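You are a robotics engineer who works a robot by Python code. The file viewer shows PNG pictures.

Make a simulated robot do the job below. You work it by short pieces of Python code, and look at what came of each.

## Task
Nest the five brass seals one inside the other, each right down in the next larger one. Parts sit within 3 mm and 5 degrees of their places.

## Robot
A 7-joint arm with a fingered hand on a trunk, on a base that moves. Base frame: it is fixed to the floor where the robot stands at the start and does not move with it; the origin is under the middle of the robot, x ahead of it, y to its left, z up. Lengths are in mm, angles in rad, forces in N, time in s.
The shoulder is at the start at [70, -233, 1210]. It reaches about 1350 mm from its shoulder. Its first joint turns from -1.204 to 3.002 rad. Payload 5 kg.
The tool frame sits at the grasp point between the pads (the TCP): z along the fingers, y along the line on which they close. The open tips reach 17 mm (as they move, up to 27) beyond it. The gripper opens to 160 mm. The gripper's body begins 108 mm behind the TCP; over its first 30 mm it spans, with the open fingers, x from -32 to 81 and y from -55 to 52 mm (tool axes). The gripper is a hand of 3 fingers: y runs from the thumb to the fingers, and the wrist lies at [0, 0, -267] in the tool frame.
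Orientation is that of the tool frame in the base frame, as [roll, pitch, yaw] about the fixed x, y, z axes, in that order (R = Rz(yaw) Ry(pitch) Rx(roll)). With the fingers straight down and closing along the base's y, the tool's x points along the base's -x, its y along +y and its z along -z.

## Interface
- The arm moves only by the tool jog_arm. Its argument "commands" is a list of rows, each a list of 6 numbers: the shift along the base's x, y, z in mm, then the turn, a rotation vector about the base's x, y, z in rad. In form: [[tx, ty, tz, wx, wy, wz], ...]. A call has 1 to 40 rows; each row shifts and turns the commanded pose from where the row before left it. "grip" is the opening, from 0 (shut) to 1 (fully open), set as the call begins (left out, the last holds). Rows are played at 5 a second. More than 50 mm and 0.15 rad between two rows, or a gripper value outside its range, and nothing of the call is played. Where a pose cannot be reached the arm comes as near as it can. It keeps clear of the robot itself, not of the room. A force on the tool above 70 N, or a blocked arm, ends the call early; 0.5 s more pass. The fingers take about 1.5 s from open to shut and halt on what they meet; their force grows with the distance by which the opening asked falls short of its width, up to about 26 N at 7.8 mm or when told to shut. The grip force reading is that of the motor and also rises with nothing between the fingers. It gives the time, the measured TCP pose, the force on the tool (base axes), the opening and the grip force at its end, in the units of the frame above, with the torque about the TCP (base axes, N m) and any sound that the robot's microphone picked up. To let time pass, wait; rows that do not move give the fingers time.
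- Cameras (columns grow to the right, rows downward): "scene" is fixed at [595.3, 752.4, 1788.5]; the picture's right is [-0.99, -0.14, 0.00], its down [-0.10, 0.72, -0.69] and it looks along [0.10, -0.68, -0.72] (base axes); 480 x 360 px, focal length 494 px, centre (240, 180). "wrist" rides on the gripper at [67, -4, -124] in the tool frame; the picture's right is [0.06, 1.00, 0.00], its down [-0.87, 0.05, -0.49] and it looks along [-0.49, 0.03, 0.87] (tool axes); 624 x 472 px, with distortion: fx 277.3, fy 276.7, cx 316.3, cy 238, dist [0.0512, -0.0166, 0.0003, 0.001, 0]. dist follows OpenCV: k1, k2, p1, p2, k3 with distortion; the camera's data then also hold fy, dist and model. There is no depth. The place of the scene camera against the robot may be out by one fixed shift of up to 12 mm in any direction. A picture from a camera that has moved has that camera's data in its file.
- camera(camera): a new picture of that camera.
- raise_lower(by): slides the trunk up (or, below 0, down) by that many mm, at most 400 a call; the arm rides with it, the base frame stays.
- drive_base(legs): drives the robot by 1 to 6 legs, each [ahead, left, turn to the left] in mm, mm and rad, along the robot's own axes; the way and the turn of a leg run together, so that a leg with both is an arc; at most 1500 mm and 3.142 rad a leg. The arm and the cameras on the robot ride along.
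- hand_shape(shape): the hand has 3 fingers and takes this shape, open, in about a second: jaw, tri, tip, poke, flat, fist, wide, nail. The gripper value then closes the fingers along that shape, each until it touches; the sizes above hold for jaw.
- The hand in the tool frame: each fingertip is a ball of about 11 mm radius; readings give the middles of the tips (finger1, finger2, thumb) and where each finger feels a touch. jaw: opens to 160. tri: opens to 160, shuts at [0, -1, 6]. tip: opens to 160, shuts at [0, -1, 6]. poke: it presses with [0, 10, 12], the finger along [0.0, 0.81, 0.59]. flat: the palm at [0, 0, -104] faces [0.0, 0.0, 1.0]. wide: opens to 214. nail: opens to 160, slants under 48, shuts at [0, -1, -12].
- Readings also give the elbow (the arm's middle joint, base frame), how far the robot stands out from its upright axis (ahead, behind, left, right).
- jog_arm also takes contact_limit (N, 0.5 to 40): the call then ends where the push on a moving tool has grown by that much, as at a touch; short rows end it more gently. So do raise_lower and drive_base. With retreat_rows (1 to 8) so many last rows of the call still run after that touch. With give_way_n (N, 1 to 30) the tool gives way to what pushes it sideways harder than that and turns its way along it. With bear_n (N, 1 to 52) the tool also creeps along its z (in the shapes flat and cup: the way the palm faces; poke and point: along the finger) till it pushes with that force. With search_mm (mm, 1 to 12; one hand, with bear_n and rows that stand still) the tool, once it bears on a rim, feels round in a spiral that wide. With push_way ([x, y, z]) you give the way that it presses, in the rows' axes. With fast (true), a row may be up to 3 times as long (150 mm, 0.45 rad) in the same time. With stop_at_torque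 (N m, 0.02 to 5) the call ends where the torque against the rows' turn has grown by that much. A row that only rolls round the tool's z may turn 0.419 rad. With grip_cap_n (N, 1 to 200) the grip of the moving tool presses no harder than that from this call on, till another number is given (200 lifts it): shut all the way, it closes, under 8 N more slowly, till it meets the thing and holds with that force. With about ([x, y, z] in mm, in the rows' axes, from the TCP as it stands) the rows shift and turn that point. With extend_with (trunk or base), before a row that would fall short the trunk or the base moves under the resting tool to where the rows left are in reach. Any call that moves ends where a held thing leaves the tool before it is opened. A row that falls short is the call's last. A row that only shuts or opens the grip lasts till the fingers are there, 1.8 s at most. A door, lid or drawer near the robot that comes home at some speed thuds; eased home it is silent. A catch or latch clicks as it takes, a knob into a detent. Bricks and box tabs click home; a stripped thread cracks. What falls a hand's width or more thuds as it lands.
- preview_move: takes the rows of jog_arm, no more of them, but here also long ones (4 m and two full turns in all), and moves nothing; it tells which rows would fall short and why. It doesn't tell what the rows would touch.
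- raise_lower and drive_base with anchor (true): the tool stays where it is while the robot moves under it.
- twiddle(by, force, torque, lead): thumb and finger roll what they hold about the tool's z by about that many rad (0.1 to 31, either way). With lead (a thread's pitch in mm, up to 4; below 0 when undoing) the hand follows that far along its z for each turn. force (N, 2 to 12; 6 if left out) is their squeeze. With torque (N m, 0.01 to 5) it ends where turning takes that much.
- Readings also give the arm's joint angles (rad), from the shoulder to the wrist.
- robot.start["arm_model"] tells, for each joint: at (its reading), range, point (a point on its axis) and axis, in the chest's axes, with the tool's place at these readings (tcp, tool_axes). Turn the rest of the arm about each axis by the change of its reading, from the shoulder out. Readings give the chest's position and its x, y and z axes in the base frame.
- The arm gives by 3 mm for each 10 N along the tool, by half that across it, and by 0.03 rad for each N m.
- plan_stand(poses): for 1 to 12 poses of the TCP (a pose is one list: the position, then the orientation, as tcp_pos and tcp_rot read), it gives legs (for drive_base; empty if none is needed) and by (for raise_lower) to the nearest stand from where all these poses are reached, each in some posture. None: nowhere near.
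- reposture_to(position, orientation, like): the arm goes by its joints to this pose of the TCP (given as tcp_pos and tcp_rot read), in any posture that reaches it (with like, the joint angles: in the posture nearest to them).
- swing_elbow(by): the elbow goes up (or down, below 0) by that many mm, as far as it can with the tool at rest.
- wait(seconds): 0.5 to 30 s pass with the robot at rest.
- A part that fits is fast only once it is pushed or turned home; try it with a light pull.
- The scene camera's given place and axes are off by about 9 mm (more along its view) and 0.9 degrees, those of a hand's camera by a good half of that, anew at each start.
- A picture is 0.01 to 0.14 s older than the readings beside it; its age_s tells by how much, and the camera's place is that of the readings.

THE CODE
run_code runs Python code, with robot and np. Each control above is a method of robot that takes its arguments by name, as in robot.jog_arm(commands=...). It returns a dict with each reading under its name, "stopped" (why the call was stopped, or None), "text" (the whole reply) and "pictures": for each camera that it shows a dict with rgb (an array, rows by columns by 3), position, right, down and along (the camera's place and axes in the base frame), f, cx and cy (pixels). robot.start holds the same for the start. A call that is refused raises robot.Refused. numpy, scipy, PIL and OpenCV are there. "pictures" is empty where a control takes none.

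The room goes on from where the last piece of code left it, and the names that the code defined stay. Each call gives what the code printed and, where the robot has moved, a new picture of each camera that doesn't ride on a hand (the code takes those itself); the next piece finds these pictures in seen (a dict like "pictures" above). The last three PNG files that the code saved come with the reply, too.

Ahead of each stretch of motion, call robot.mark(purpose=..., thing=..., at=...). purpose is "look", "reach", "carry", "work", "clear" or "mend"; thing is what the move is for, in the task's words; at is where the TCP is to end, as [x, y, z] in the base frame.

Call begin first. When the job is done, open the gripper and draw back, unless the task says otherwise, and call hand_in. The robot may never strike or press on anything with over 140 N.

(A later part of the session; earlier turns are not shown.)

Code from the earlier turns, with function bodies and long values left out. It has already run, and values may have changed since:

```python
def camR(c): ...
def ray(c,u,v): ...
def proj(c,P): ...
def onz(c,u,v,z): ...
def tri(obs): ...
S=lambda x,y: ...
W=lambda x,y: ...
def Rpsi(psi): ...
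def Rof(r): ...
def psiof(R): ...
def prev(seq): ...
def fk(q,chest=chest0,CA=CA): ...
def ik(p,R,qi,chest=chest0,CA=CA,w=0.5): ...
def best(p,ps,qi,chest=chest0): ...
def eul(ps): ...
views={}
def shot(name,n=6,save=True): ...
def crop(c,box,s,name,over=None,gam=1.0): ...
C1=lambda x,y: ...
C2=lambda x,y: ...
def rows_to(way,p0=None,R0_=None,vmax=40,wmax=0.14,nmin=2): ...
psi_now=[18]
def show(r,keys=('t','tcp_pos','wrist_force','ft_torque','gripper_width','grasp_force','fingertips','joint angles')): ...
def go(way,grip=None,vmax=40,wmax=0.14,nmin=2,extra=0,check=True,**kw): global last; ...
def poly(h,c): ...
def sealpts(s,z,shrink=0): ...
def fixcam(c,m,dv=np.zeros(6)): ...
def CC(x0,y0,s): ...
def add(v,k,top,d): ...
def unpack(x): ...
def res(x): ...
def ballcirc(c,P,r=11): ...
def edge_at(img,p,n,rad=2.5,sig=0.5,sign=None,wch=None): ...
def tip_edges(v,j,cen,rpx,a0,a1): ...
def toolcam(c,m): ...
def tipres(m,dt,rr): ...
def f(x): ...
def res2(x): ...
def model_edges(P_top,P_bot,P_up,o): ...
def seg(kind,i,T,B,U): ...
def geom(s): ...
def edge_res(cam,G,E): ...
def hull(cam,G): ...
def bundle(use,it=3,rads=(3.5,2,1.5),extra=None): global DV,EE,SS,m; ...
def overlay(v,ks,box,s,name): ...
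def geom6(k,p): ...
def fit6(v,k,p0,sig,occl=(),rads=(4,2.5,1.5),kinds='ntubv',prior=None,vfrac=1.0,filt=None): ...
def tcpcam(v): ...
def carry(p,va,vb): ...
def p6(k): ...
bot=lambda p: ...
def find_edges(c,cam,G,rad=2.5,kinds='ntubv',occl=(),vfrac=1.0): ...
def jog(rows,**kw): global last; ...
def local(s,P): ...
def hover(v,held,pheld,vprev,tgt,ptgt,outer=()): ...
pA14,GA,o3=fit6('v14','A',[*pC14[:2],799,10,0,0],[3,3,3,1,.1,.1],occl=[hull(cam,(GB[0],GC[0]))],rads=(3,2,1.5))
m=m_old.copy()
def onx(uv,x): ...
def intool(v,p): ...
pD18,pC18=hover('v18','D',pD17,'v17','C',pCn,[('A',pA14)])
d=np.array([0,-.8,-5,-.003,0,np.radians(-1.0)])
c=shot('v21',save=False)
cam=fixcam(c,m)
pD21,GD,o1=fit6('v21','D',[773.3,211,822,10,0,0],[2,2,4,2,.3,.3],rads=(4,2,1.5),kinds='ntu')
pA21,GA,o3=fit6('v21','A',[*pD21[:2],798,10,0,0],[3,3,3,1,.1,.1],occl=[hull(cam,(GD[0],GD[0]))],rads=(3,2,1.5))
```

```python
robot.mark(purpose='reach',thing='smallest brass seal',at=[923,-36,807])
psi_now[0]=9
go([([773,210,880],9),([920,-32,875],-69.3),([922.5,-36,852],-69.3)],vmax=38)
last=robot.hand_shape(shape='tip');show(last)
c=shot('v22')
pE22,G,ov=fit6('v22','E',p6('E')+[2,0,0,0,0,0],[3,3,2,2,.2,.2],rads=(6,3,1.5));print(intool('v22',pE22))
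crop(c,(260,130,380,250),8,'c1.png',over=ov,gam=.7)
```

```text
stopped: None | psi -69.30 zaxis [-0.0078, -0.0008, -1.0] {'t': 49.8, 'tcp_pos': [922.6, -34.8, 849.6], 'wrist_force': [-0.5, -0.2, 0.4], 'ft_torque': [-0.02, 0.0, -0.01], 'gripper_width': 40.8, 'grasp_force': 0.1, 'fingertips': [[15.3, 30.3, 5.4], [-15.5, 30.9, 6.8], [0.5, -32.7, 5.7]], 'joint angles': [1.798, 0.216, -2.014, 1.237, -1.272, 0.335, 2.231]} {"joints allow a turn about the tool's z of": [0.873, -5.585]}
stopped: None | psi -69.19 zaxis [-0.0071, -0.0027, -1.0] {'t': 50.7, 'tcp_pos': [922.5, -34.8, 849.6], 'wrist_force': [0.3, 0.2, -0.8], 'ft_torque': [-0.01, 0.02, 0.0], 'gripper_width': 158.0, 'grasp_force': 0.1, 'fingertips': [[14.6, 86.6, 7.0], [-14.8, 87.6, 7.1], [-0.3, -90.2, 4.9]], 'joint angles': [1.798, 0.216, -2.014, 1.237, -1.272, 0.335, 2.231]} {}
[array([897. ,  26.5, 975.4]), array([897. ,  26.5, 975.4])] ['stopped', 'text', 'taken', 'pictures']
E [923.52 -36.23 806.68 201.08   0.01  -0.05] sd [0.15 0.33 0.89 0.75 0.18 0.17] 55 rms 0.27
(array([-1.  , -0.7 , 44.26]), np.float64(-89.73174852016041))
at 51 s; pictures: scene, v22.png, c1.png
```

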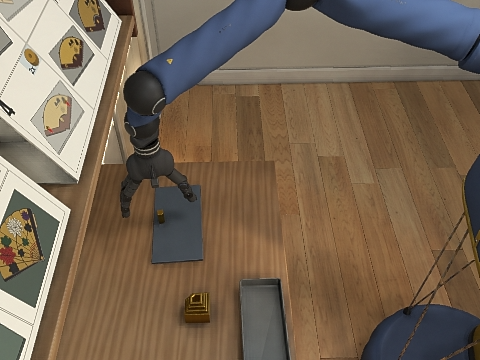

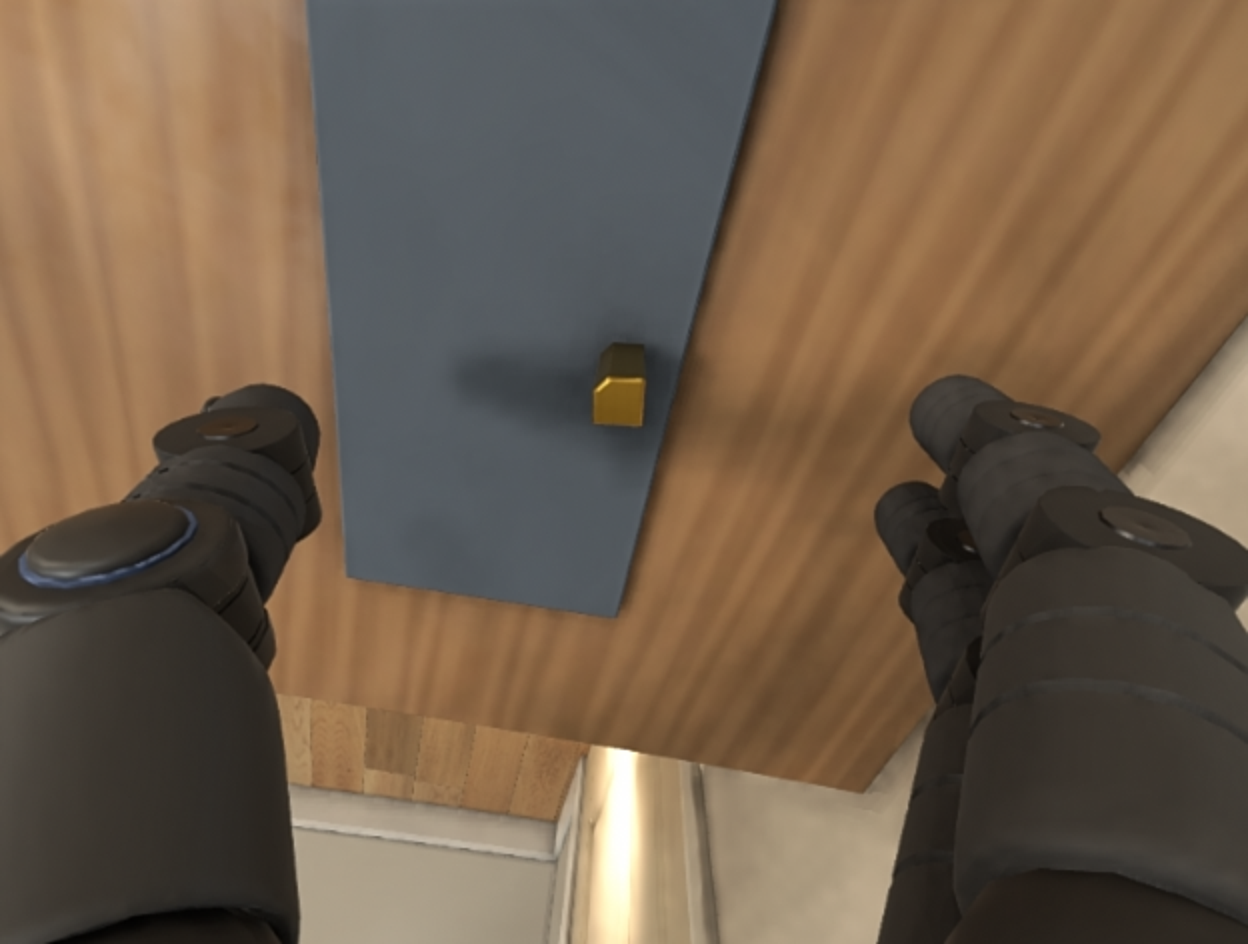

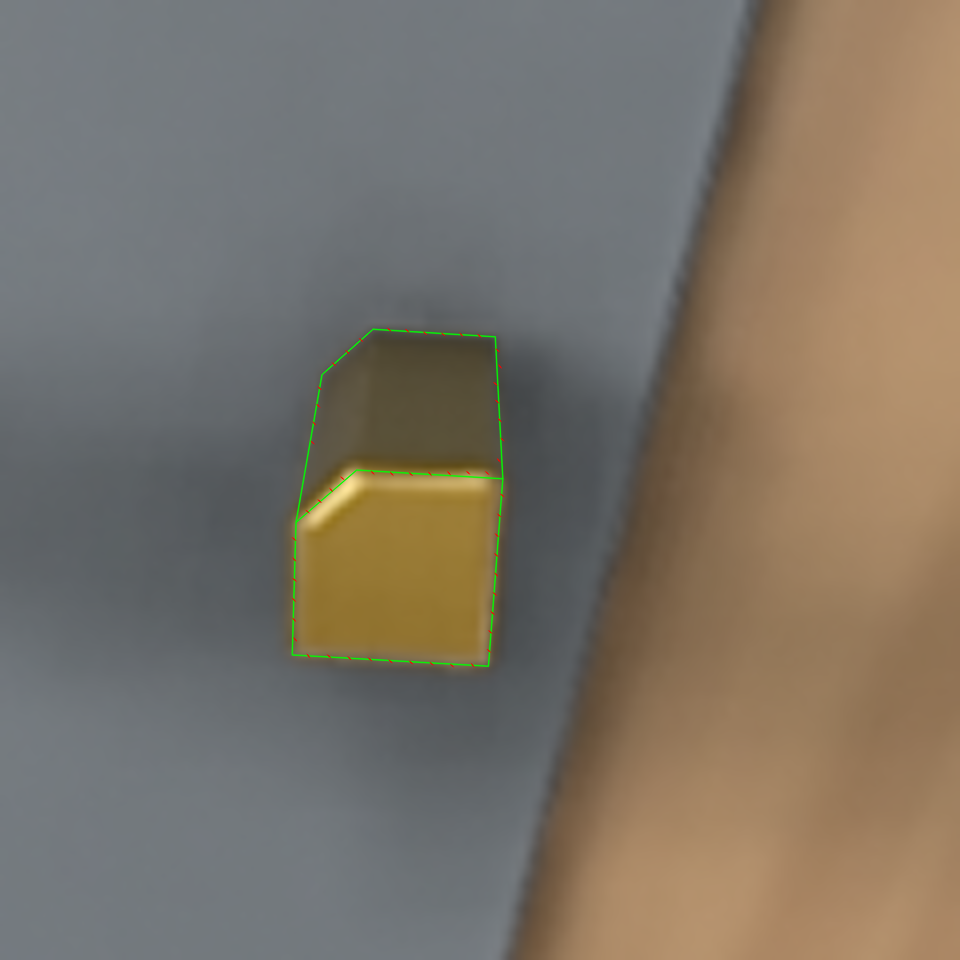

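```python
t,R=tcpcam('v22');d=np.array([923.5,-36.2,806.9-.8])-t+R@np.array([0,.5,0]);print(d)
go([(np.array(last['tcp_pos'])+d,-69.1)],grip=30/160,vmax=12)
c=shot('v23')
pE23,G,ov=fit6('v23','E',pE22,[3,3,1.5,2,.2,.2],rads=(6,3,1.5));print(intool('v23',pE23))
crop(c,(240,150,390,290),7,'c1.png',over=ov,gam=.7)
```

```text
[ -0.04  -1.02 -44.84]
stopped: None | psi -69.19 zaxis [0.0002, 0.0011, -1.0] {'t': 52.4, 'tcp_pos': [922.4, -36.4, 805.9], 'wrist_force': [-0.7, 0.4, 0.1], 'ft_torque': [-0.01, 0.0, 0.01], 'gripper_width': 62.4, 'grasp_force': 0.0, 'fingertips': [[15.5, 35.3, 6.2], [-15.4, 34.9, 7.9], [-0.2, -50.1, 5.4]], 'joint angles': [1.744, 0.218, -2.025, 1.234, -1.229, 0.29, 2.236]} {"joints allow a turn about the tool's z of": [0.873, -5.585]}
[array([894.9,  24.7, 930.4]), array([895. ,  24.7, 930.4])] ['stopped', 'text', 'taken', 'pictures']
E [923.52 -36.23 806.68 201.08   0.01  -0.05] sd [3.  3.  1.5 2.  0.2 0.2] 0 rms 0.00
(array([ 0.05,  0.94, -0.69]), np.float64(-89.6811306867977))
at 53 s; pictures: scene, v23.png, c1.png
```

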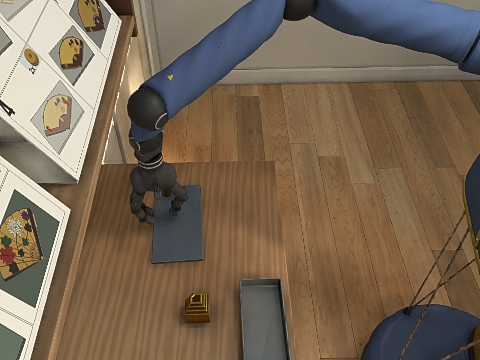

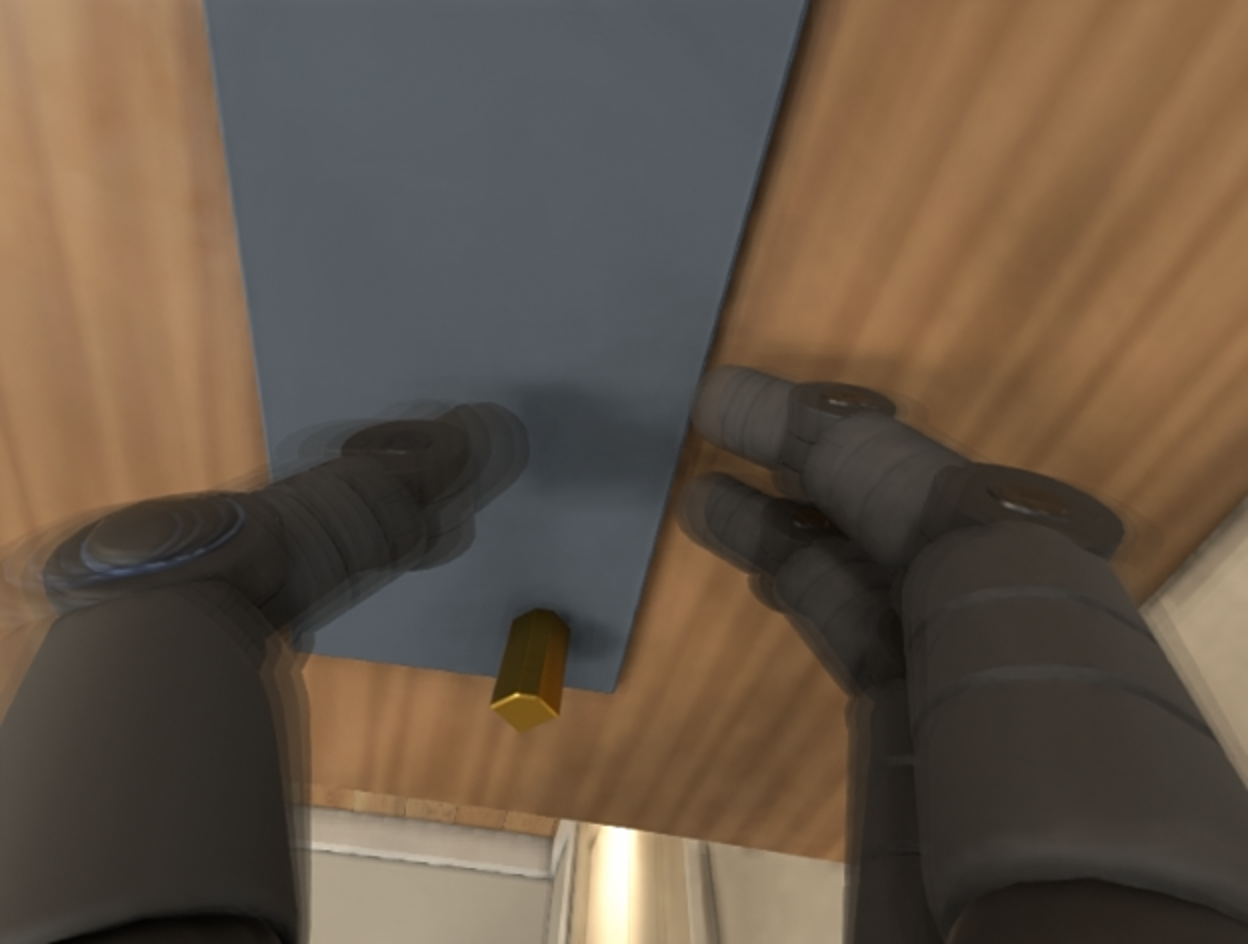

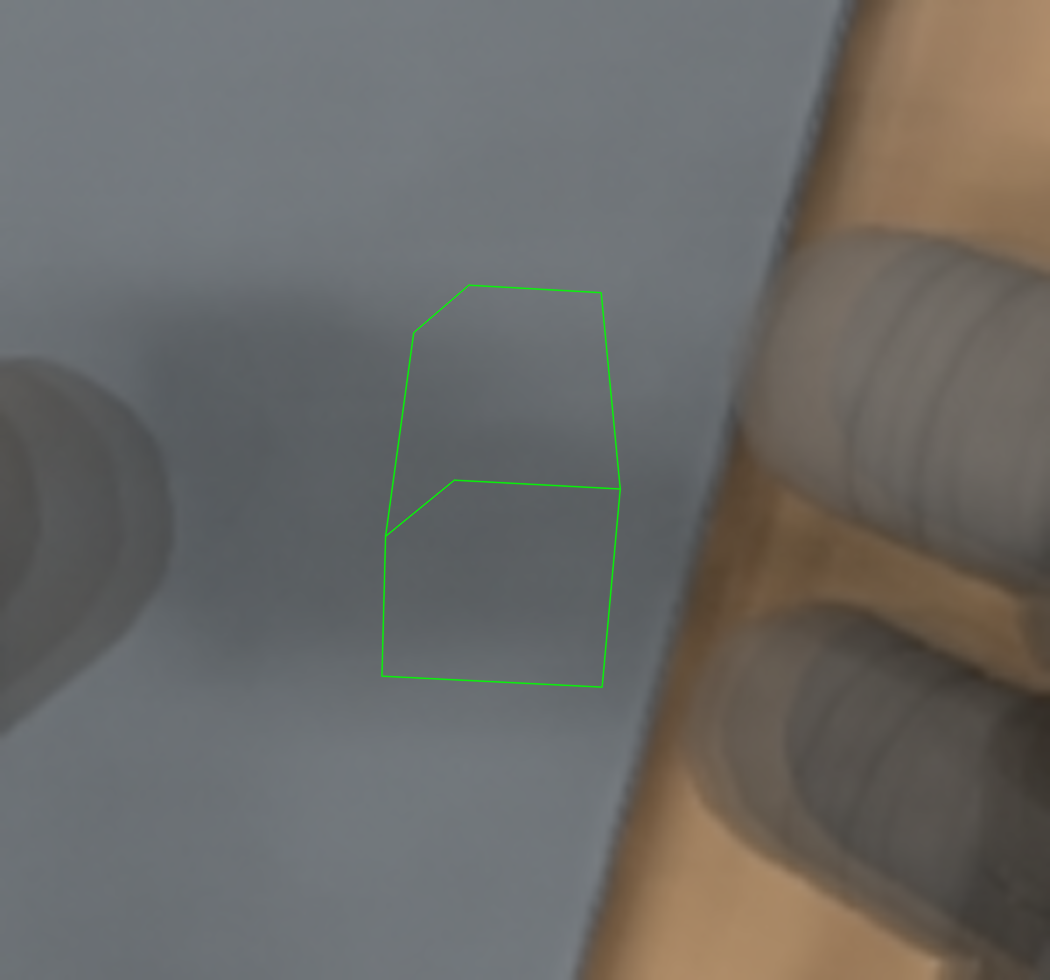

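```python
print(last['text'])
c=shot('v24')
crop(c,(220,280,320,380),10,'c1.png',gam=.7)
s2=robot.camera(camera='scene')['pictures']['scene'];crop(s2,(110,150,230,340),6,'c2.png')
```

```text
t: 52.4
tcp_pos: [922.4, -36.4, 805.9]
tcp_rot: [3.141, -0.001, 1.934]
wrist_force: [-0.7, 0.4, 0.1]
ft_torque: [-0.01, 0.0, 0.01]
gripper_width: 62.4
grasp_force: 0.0
shape: tip
fingertips: [[15.5, 35.3, 6.2], [-15.4, 34.9, 7.9], [-0.2, -50.1, 5.4]]
joint angles: [1.744, 0.218, -2.025, 1.234, -1.229, 0.29, 2.236]
elbow: [621.7, -319.7, 1295.3]
joints allow a turn about the tool's z of: [0.873, -5.585]
trunk travel left (down, up): [-600.0, 340.0]
robot x, y, heading: [1.7, 1.0, 0.002]
stands out: [1007.0, 280.0, 280.0, 424.0]
chest position: [8.0, -3.3, 1212.5]
chest axes: [[1.0, 0.0, -0.0058], [0.0, 1.0, 0.0023], [0.0058, -0.0023, 1.0]]
[array([895. ,  24.7, 930.4]), array([895. ,  24.7, 930.4])] ['stopped', 'text', 'taken', 'pictures']
at 53 s; pictures: v24.png, c1.png, c2.png
```

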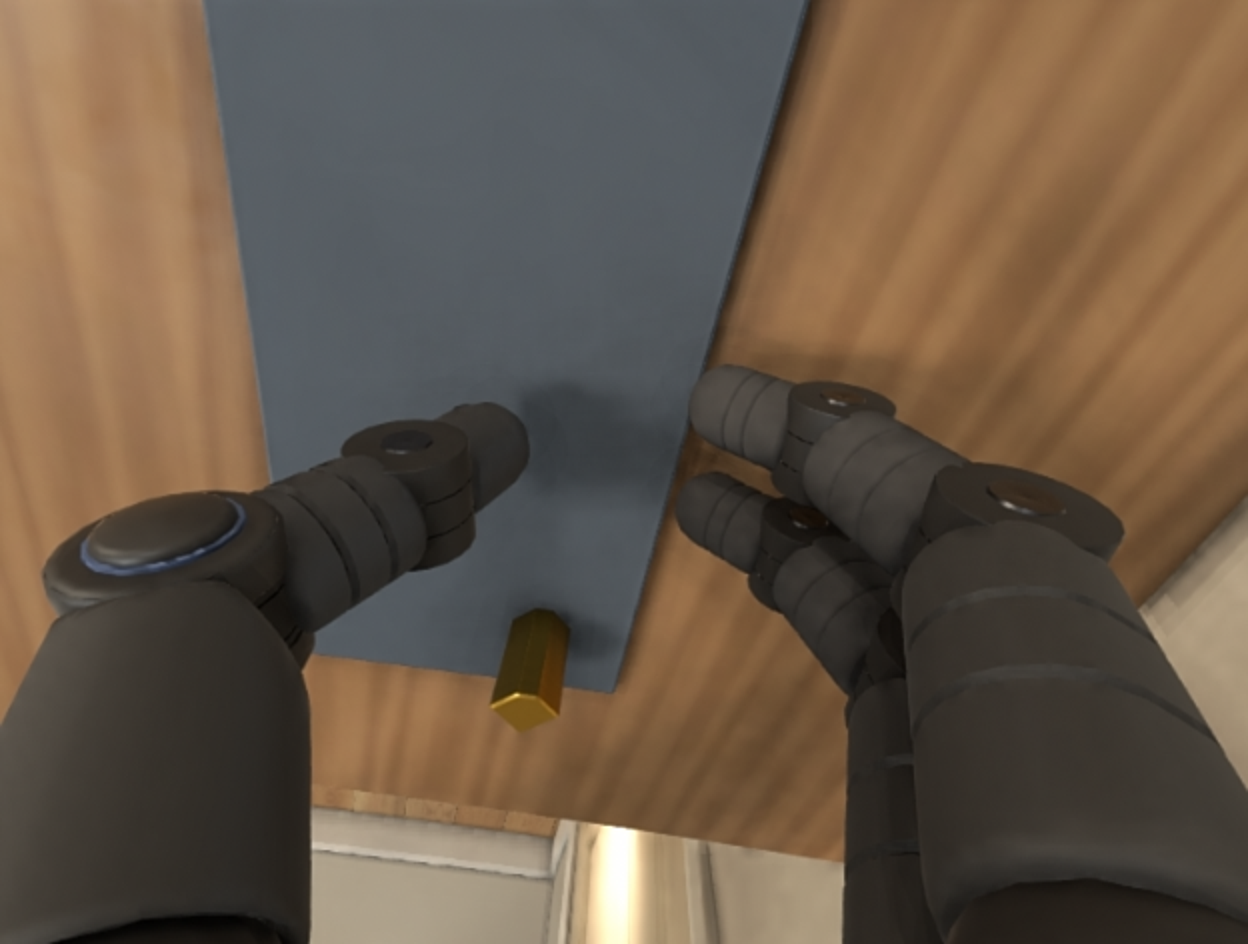

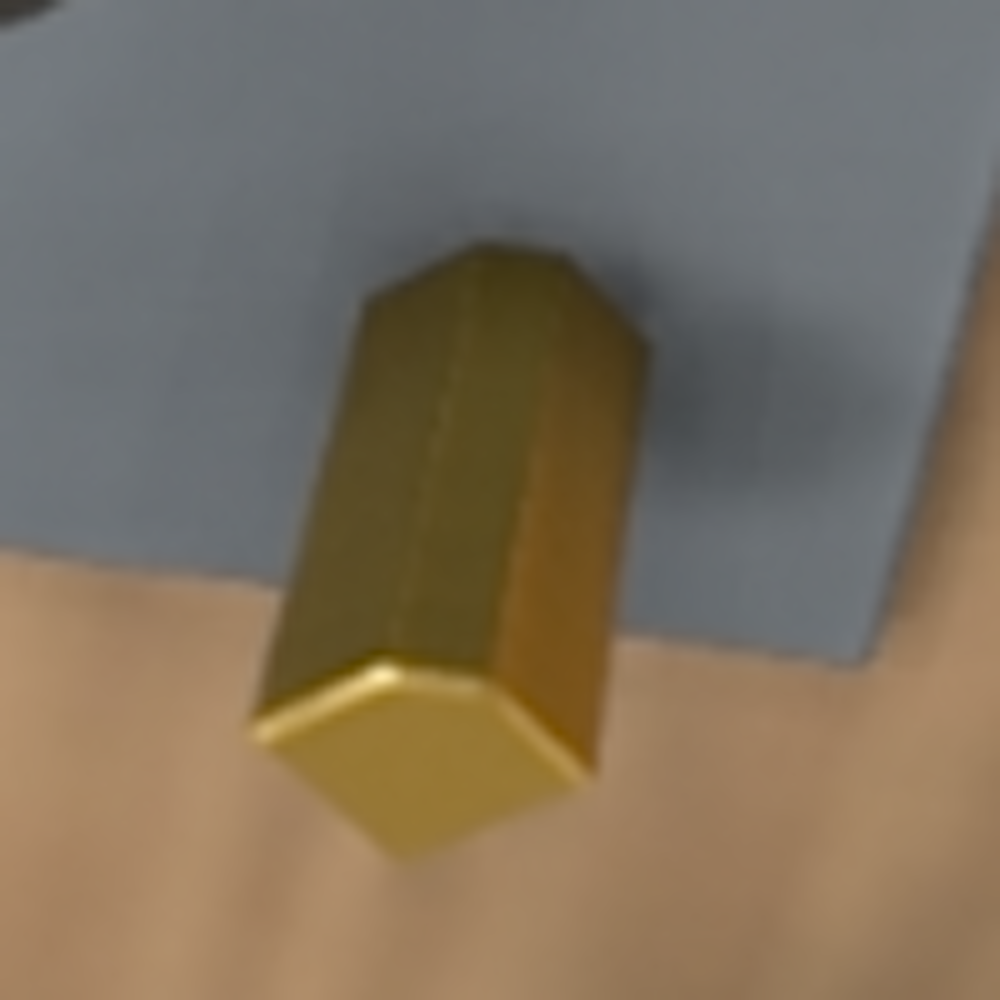

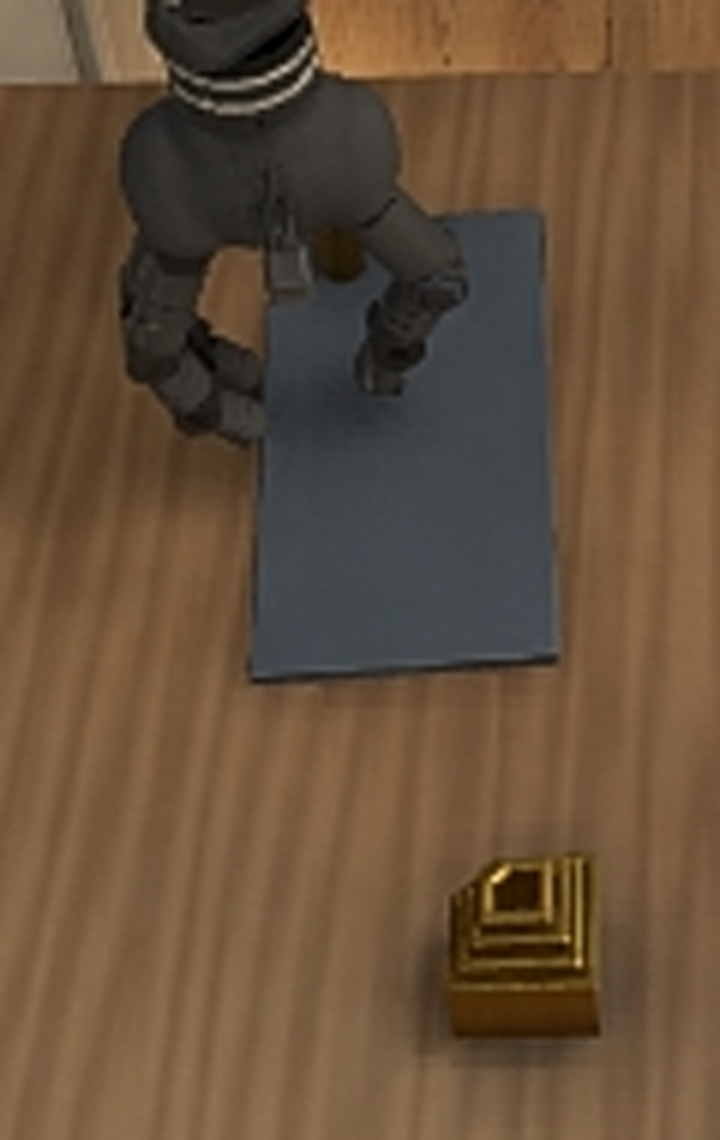

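```python
cam=fixcam(views['v24'],m);g=CC(220,280,10)
P=np.array([onz(cam,*g(*p),807) for p in [(597,780),(408,866),(248,735),(383,657),(495,678)]]);print(P,[onz(cam,*g(*p),768.5) for p in [(650,345),(362,300),(478,242),(565,256)]])
cen=(P[0]+P[2])/2;th=np.degrees(np.arctan2(*(((P[3]+P[4])/2-P[1])[1::-1])))+45;print(cen,th)
pE24,G,ov=fit6('v24','E',[cen[0],cen[1],807,th,0,0],[3,3,1.5,4,.3,.3],rads=(3,2,1.5))
crop(views['v24'],(220,280,320,380),10,'c1.png',over=ov,gam=.7)
psg=pE24[3]+90-360
print(psg,best(np.r_[pE24[:2],807],psg,np.array(last['joint angles'])))
psi_now[0]=-69
print(robot.preview_move(commands=rows_to([([925,-50,845],-75),([pE24[0],pE24[1]+5,850],psg),([pE24[0],pE24[1],807],psg)]))['text'])
```

```text
[[ 942.19 -127.86  807.  ]
 [ 933.88 -140.71  807.  ]
 [ 920.42 -132.7   807.  ]
 [ 925.89 -122.48  807.  ]
 [ 932.91 -121.49  807.  ]] [array([ 942.09, -128.34,  768.5 ]), array([ 920.47, -132.88,  768.5 ]), array([ 926.51, -123.84,  768.5 ]), array([ 932.94, -122.5 ,  768.5 ])]
[ 931.31 -130.28  807.  ] 148.45518276294223
E [ 931.64 -132.05  805.54  146.46   -0.1    -0.22] sd [0.15 0.55 0.44 1.35 0.26 0.21] 77 rms 0.27
-123.5357689940374 (array([ 1.63,  0.37, -1.8 ,  1.2 , -1.4 ,  0.13,  2.99]), np.float64(0.04442377607228883), np.float64(0.011401907076991957))
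every row is in reach
fingertips at the last pose, as now bent (base frame): [[962.0, -134.0, 801.0], [946.0, -159.0, 800.0], [906.0, -114.0, 802.0]]
at 53 s; pictures: scene, c1.png
```

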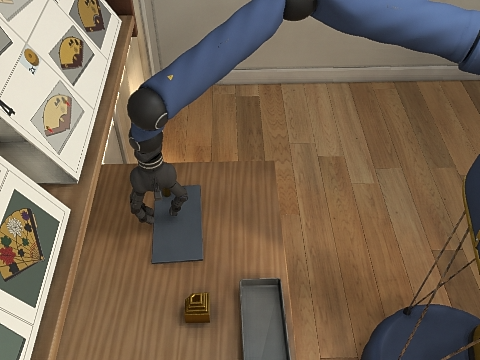

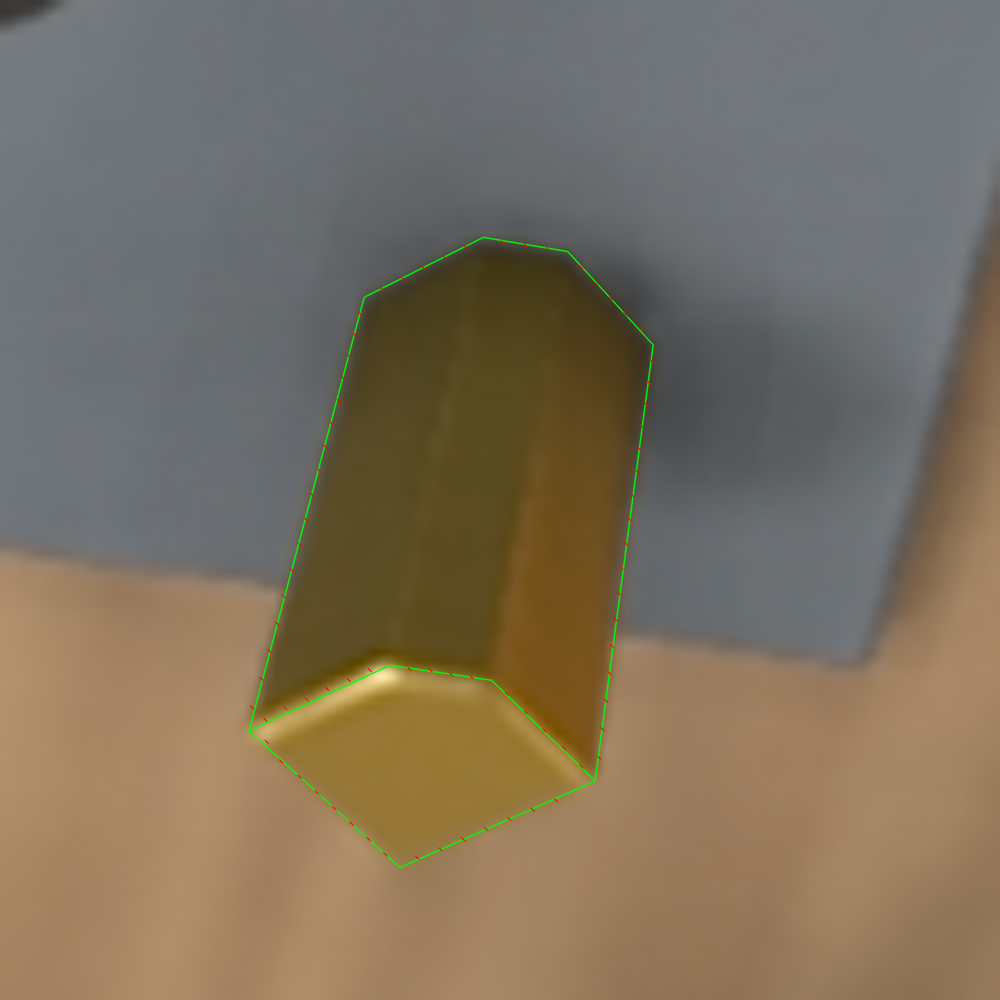

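```python
robot.mark(purpose='reach',thing='smallest brass seal',at=[931,-131,807])
psi_now[0]=-69
go([([923,-42,850],-40),([930,-122,858],135),([930.5,-131,836],147)],grip=32/160,vmax=30,wmax=.147)
c=shot('v25',save=False)
pE25,G,ov=fit6('v25','E',[931.3,-131,806.8,147,0,0],[3,3,1.5,3,.2,.2],rads=(7,3,1.5));print(intool('v25',pE25))
crop(c,(240,130,390,290),7,'c1.png',over=ov,gam=.7)
```

```text
stopped: None | psi 146.65 zaxis [-0.0073, -0.0019, -1.0] {'t': 59.1, 'tcp_pos': [930.9, -131.2, 836.5], 'wrist_force': [0.5, 0.1, -0.9], 'ft_torque': [0.04, 0.02, 0.01], 'gripper_width': 32.6, 'grasp_force': 0.0, 'fingertips': [[15.5, 27.6, 6.0], [-14.8, 26.0, 6.4], [0.0, -27.3, 4.6]], 'joint angles': [1.864, 0.3, -2.196, 1.297, -1.127, 0.408, -1.562]} {"joints allow a turn about the tool's z of": [4.712, -1.571]}
[array([ 989.5, -165. ,  960.6]), array([ 989.5, -165. ,  960.6])] ['stopped', 'text', 'taken', 'pictures']
E [ 929.89 -130.29  806.26  146.23   -0.05    0.01] sd [0.32 0.24 0.84 0.96 0.19 0.18] 57 rms 0.49
(array([-0.99, -1.23, 30.28]), np.float64(-0.4105681285094249))
at 59 s; pictures: scene, c1.png
```

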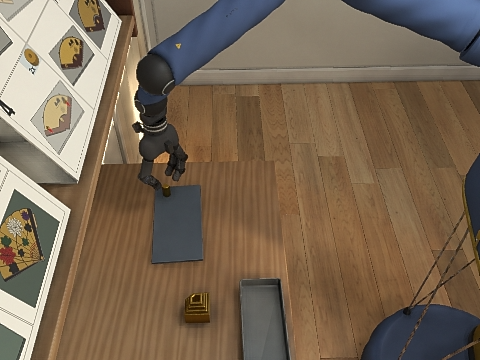

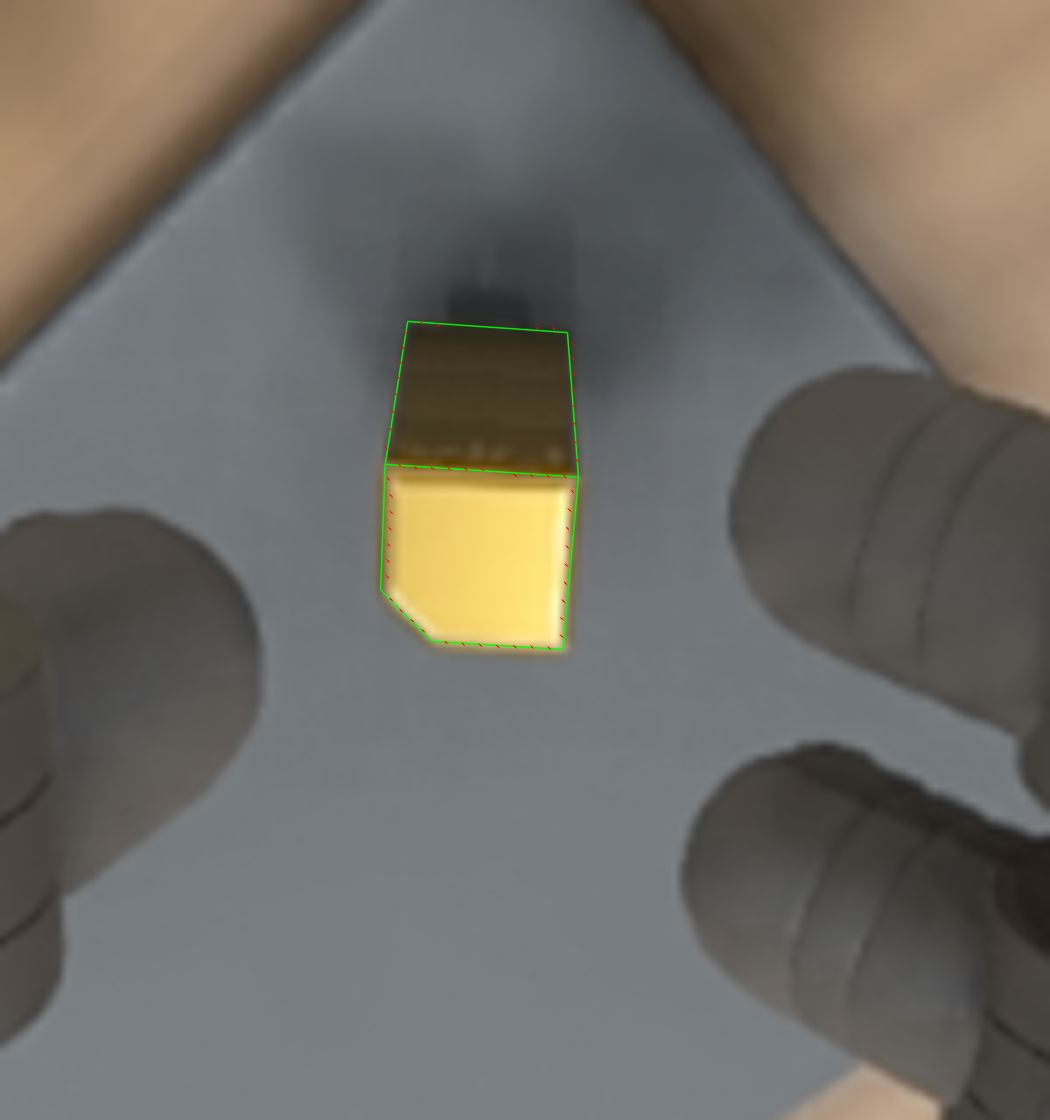

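```python
t,R=tcpcam('v25');d=np.array([929.8,-130.2,806.6-1.2])-t-R@np.array([0,1.0,0]);print(d)
d=np.r_[d,0,-.004,0]
jog([d*.2,d*.35,d*.3,d*.15],grip=27/160)
c=shot('v26',save=False)
pE26,G,ov=fit6('v26','E',pE25,[3,3,1.,3,.2,.2],rads=(5,3,1.5));print(intool('v26',pE26))
crop(c,(240,130,390,290),7,'c1.png',over=ov,gam=.7)
```

```text
[  0.08   2.39 -31.15]
stopped: None | psi 146.77 zaxis [-0.0002, -0.0003, -1.0] {'t': 60.3, 'tcp_pos': [930.6, -126.9, 805.4], 'wrist_force': [-0.5, 0.1, 0.2], 'ft_torque': [-0.04, 0.0, -0.03], 'gripper_width': 28.4, 'grasp_force': 0.1, 'fingertips': [[15.3, 24.1, 6.1], [-15.0, 23.9, 6.5], [0.5, -25.0, 4.8]], 'joint angles': [1.827, 0.298, -2.196, 1.293, -1.101, 0.375, -1.552]} {"joints allow a turn about the tool's z of": [4.712, -1.571]}
[array([ 988.3, -160.6,  929.8]), array([ 988.3, -160.6,  929.8])] ['stopped', 'text', 'taken', 'pictures']
E [ 930.34 -128.78  805.89  145.67   -0.14    0.04] sd [0.27 0.16 0.56 0.65 0.18 0.18] 65 rms 0.48
(array([ 1.11,  1.22, -0.56]), np.float64(-0.9444431110121059))
at 60 s; pictures: scene, c1.png
```

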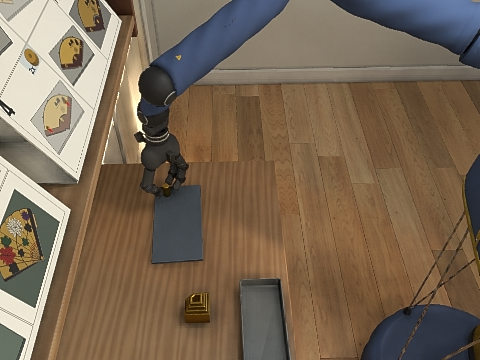

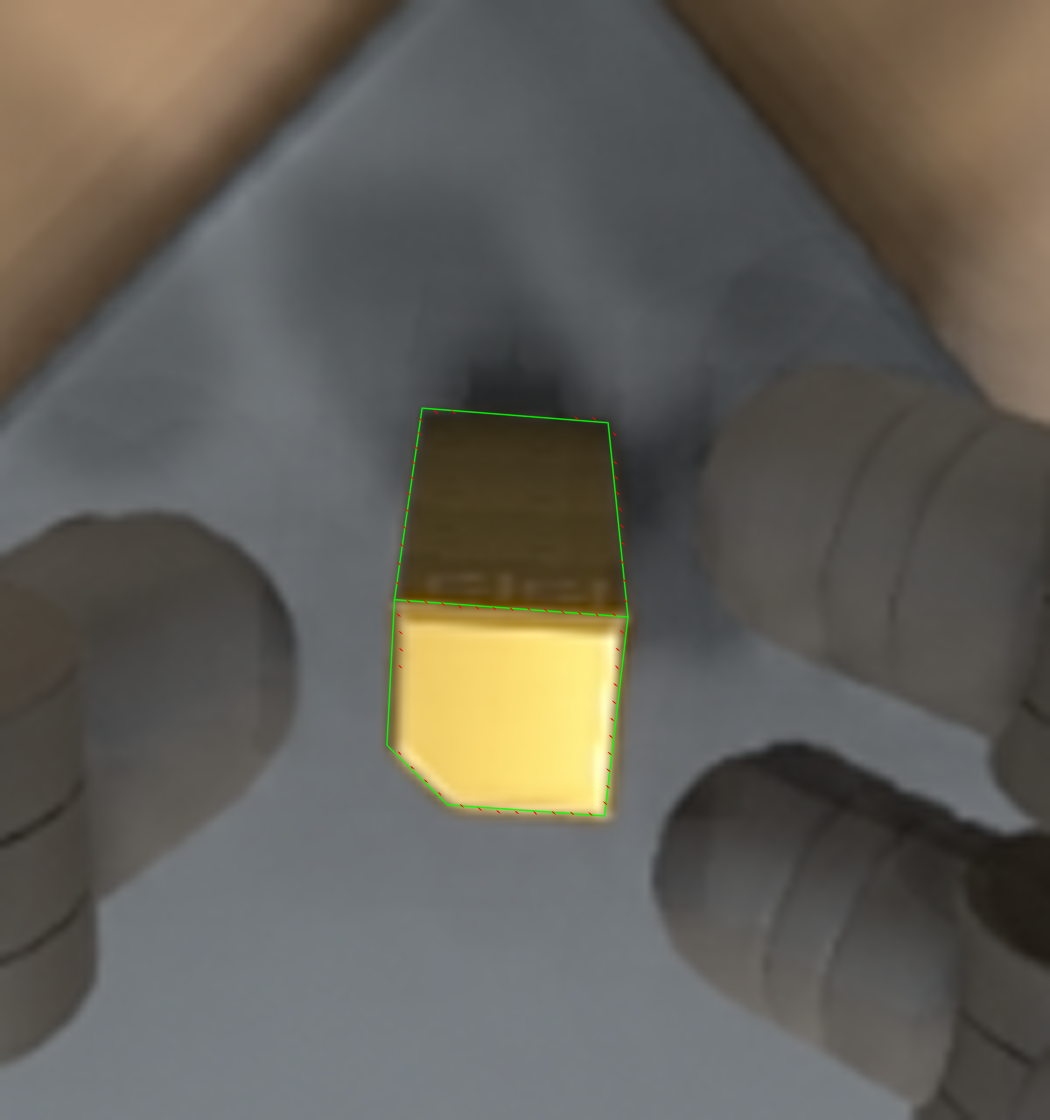

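```python
t,R=tcpcam('v26');d=R@np.array([.8,0,.3])
jog([list(d)+[0,0,-.012],[0]*6,[0]*6],grip=0,grip_cap_n=6)
c=shot('v27',save=False)
pE27,G,ov=fit6('v27','E',pE26,[3,3,1.,5,2,2],rads=(5,3,1.5));print(intool('v27',pE27))
crop(c,(240,130,390,290),7,'c1.png',over=ov,gam=.7)
```

```text
stopped: None | psi 146.20 zaxis [-0.0013, 0.0016, -1.0] {'t': 61.4, 'tcp_pos': [931.3, -128.8, 803.9], 'wrist_force': [-0.6, 0.0, 0.4], 'ft_torque': [0.01, -0.01, -0.01], 'gripper_width': 10.6, 'grasp_force': 0.1, 'fingertips': [[15.7, 16.0, 6.7], [-15.1, 14.2, 5.9], [0.4, -18.9, 5.4]], 'joint angles': [1.826, 0.298, -2.196, 1.29, -1.101, 0.377, -1.546]} {'mean force': [0.31, -0.11, 0.25], 'touch': [[10.5, 7.8, 7.1], None, [0.9, -7.5, 4.7]], "joints allow a turn about the tool's z of": [4.712, -1.571]}
[array([ 989.7, -160.9,  929. ]), array([ 989.7, -160.9,  929. ])] ['stopped', 'text', 'taken', 'pictures']
E [ 930.77 -127.7   805.47  147.73    0.53    0.09] sd [0.42 0.25 0.72 0.83 0.42 0.48] 50 rms 0.53
(array([-0.26,  1.1 , -0.86]), np.float64(1.552873743813393))
at 61 s; pictures: scene, c1.png
```

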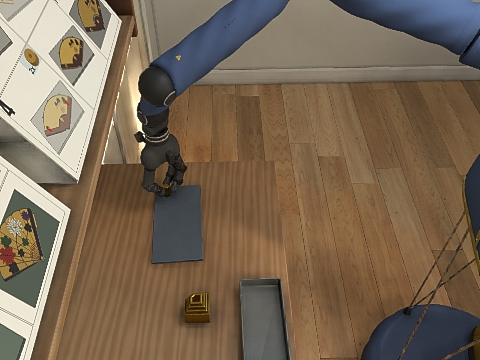

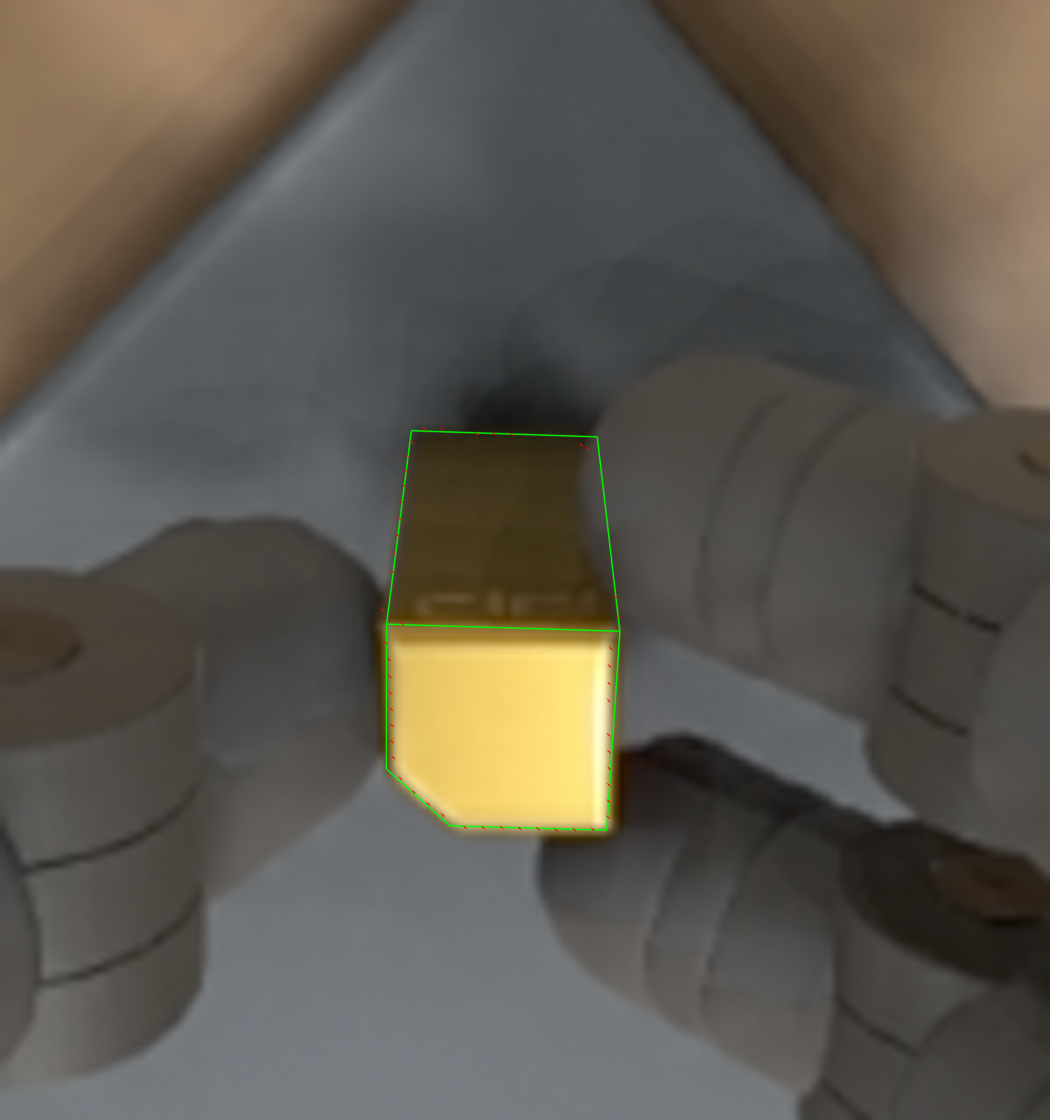

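```python
last=robot.wait(seconds=0.5);show(last)
c=shot('v28',save=False)
pE28,G,ov=fit6('v28','E',pE27,[3,3,1.,5,2,2],rads=(5,3,1.5));print(intool('v28',pE28))
crop(c,(240,130,390,290),7,'c1.png',over=ov,gam=.7)
```

```text
stopped: None | psi 146.20 zaxis [-0.0013, 0.0016, -1.0] {'t': 61.9, 'tcp_pos': [931.3, -128.7, 803.7], 'wrist_force': [-0.3, 0.3, -0.6], 'ft_torque': [-0.01, -0.01, 0.0], 'gripper_width': 8.8, 'grasp_force': 3.0, 'fingertips': [[15.0, 16.7, 6.6], [-14.4, 8.9, 6.0], [0.4, -18.9, 5.4]], 'joint angles': [1.826, 0.298, -2.196, 1.29, -1.101, 0.377, -1.546]} {'mean force': [-0.46, 0.11, 0.33], 'touch': [None, [-4.8, 8.8, 5.8], [1.1, -7.2, 4.7]]}
[array([ 989.8, -160.8,  928.8]), array([ 989.8, -160.8,  928.8])] ['stopped', 'text', 'taken', 'pictures']
E [ 930.69 -126.69  803.75  150.01   -1.03   -1.45] sd [0.4  0.23 0.7  0.91 0.43 0.46] 64 rms 0.60
(array([-0.88,  0.42,  0.68]), np.float64(3.8223096128478176))
at 62 s; pictures: scene, c1.png
```

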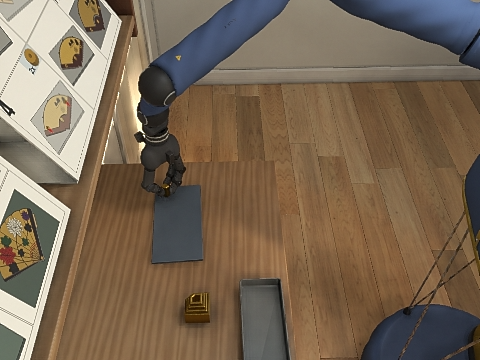

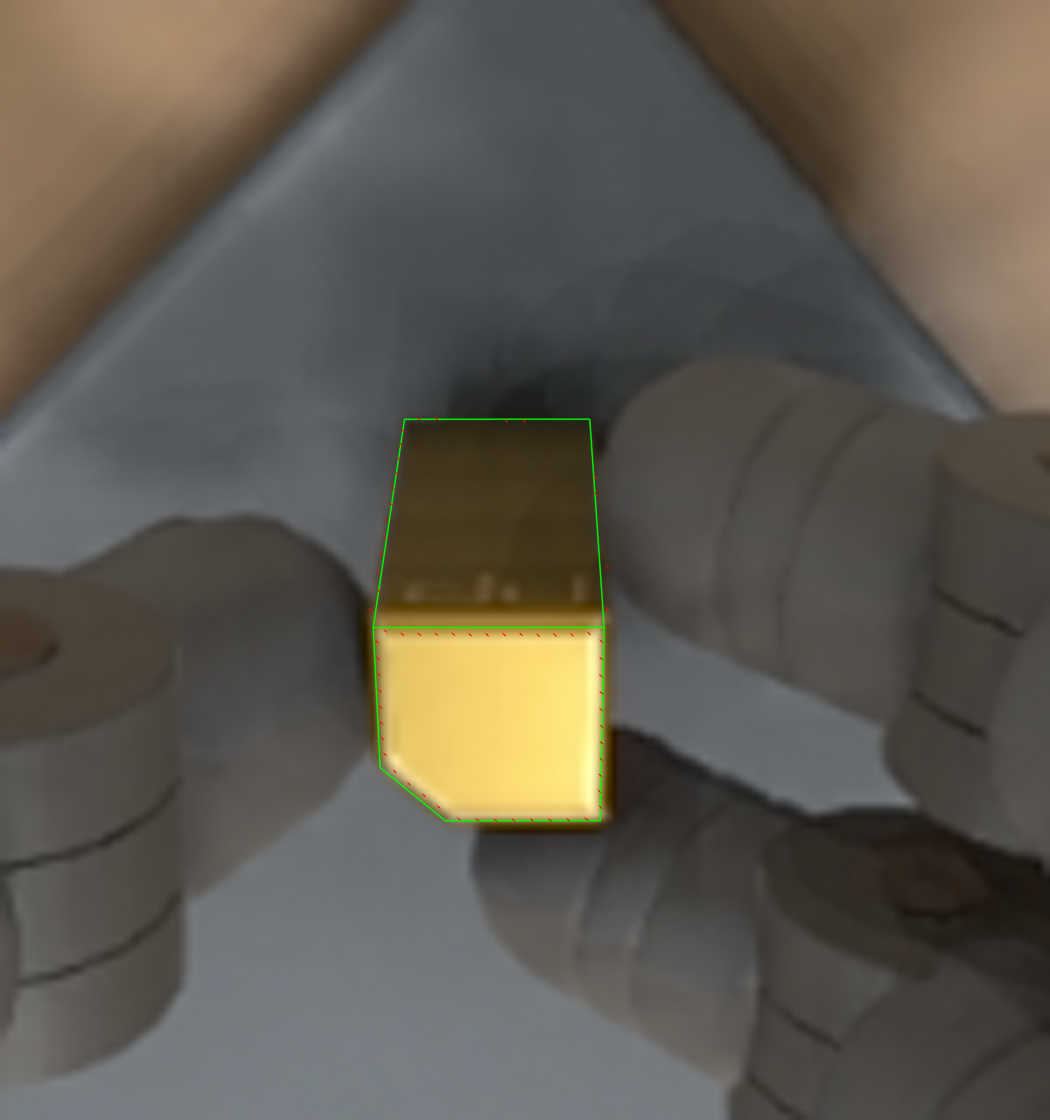

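```python
robot.mark(purpose='mend',thing='smallest brass seal',at=[933,-130,804])
jog([[0]*6],grip=24/160)
c=shot('v29',save=False)
pE29,G,ov=fit6('v29','E',[930.7,-127.5,805.5,149,0,0],[3,3,.4,5,.1,.1],rads=(5,3,1.5));print(intool('v29',pE29))
crop(c,(240,130,390,290),7,'c1.png',over=ov,gam=.7)
```

```text
stopped: None | psi 146.20 zaxis [-0.0013, 0.0016, -1.0] {'t': 62.8, 'tcp_pos': [931.4, -128.8, 803.8], 'wrist_force': [0.3, 0.7, -0.4], 'ft_torque': [-0.04, 0.0, 0.01], 'gripper_width': 24.1, 'grasp_force': 0.2, 'fingertips': [[15.7, 23.1, 6.1], [-15.0, 22.5, 6.5], [-0.7, -24.2, 5.1]], 'joint angles': [1.826, 0.298, -2.196, 1.29, -1.101, 0.377, -1.546]} {'mean force': [-0.03, -0.02, -0.15], "joints allow a turn about the tool's z of": [4.712, -1.571]}
[array([ 989.8, -160.8,  928.9]), array([ 989.8, -160.8,  928.9])] ['stopped', 'text', 'taken', 'pictures']
E [ 931.83 -128.    805.46  152.17   -0.01    0.01] sd [0.17 0.13 0.35 0.66 0.1  0.1 ] 65 rms 0.55
(array([ 0.78,  0.89, -0.94]), np.float64(5.97910954354515))
at 63 s; pictures: scene, c1.png
```

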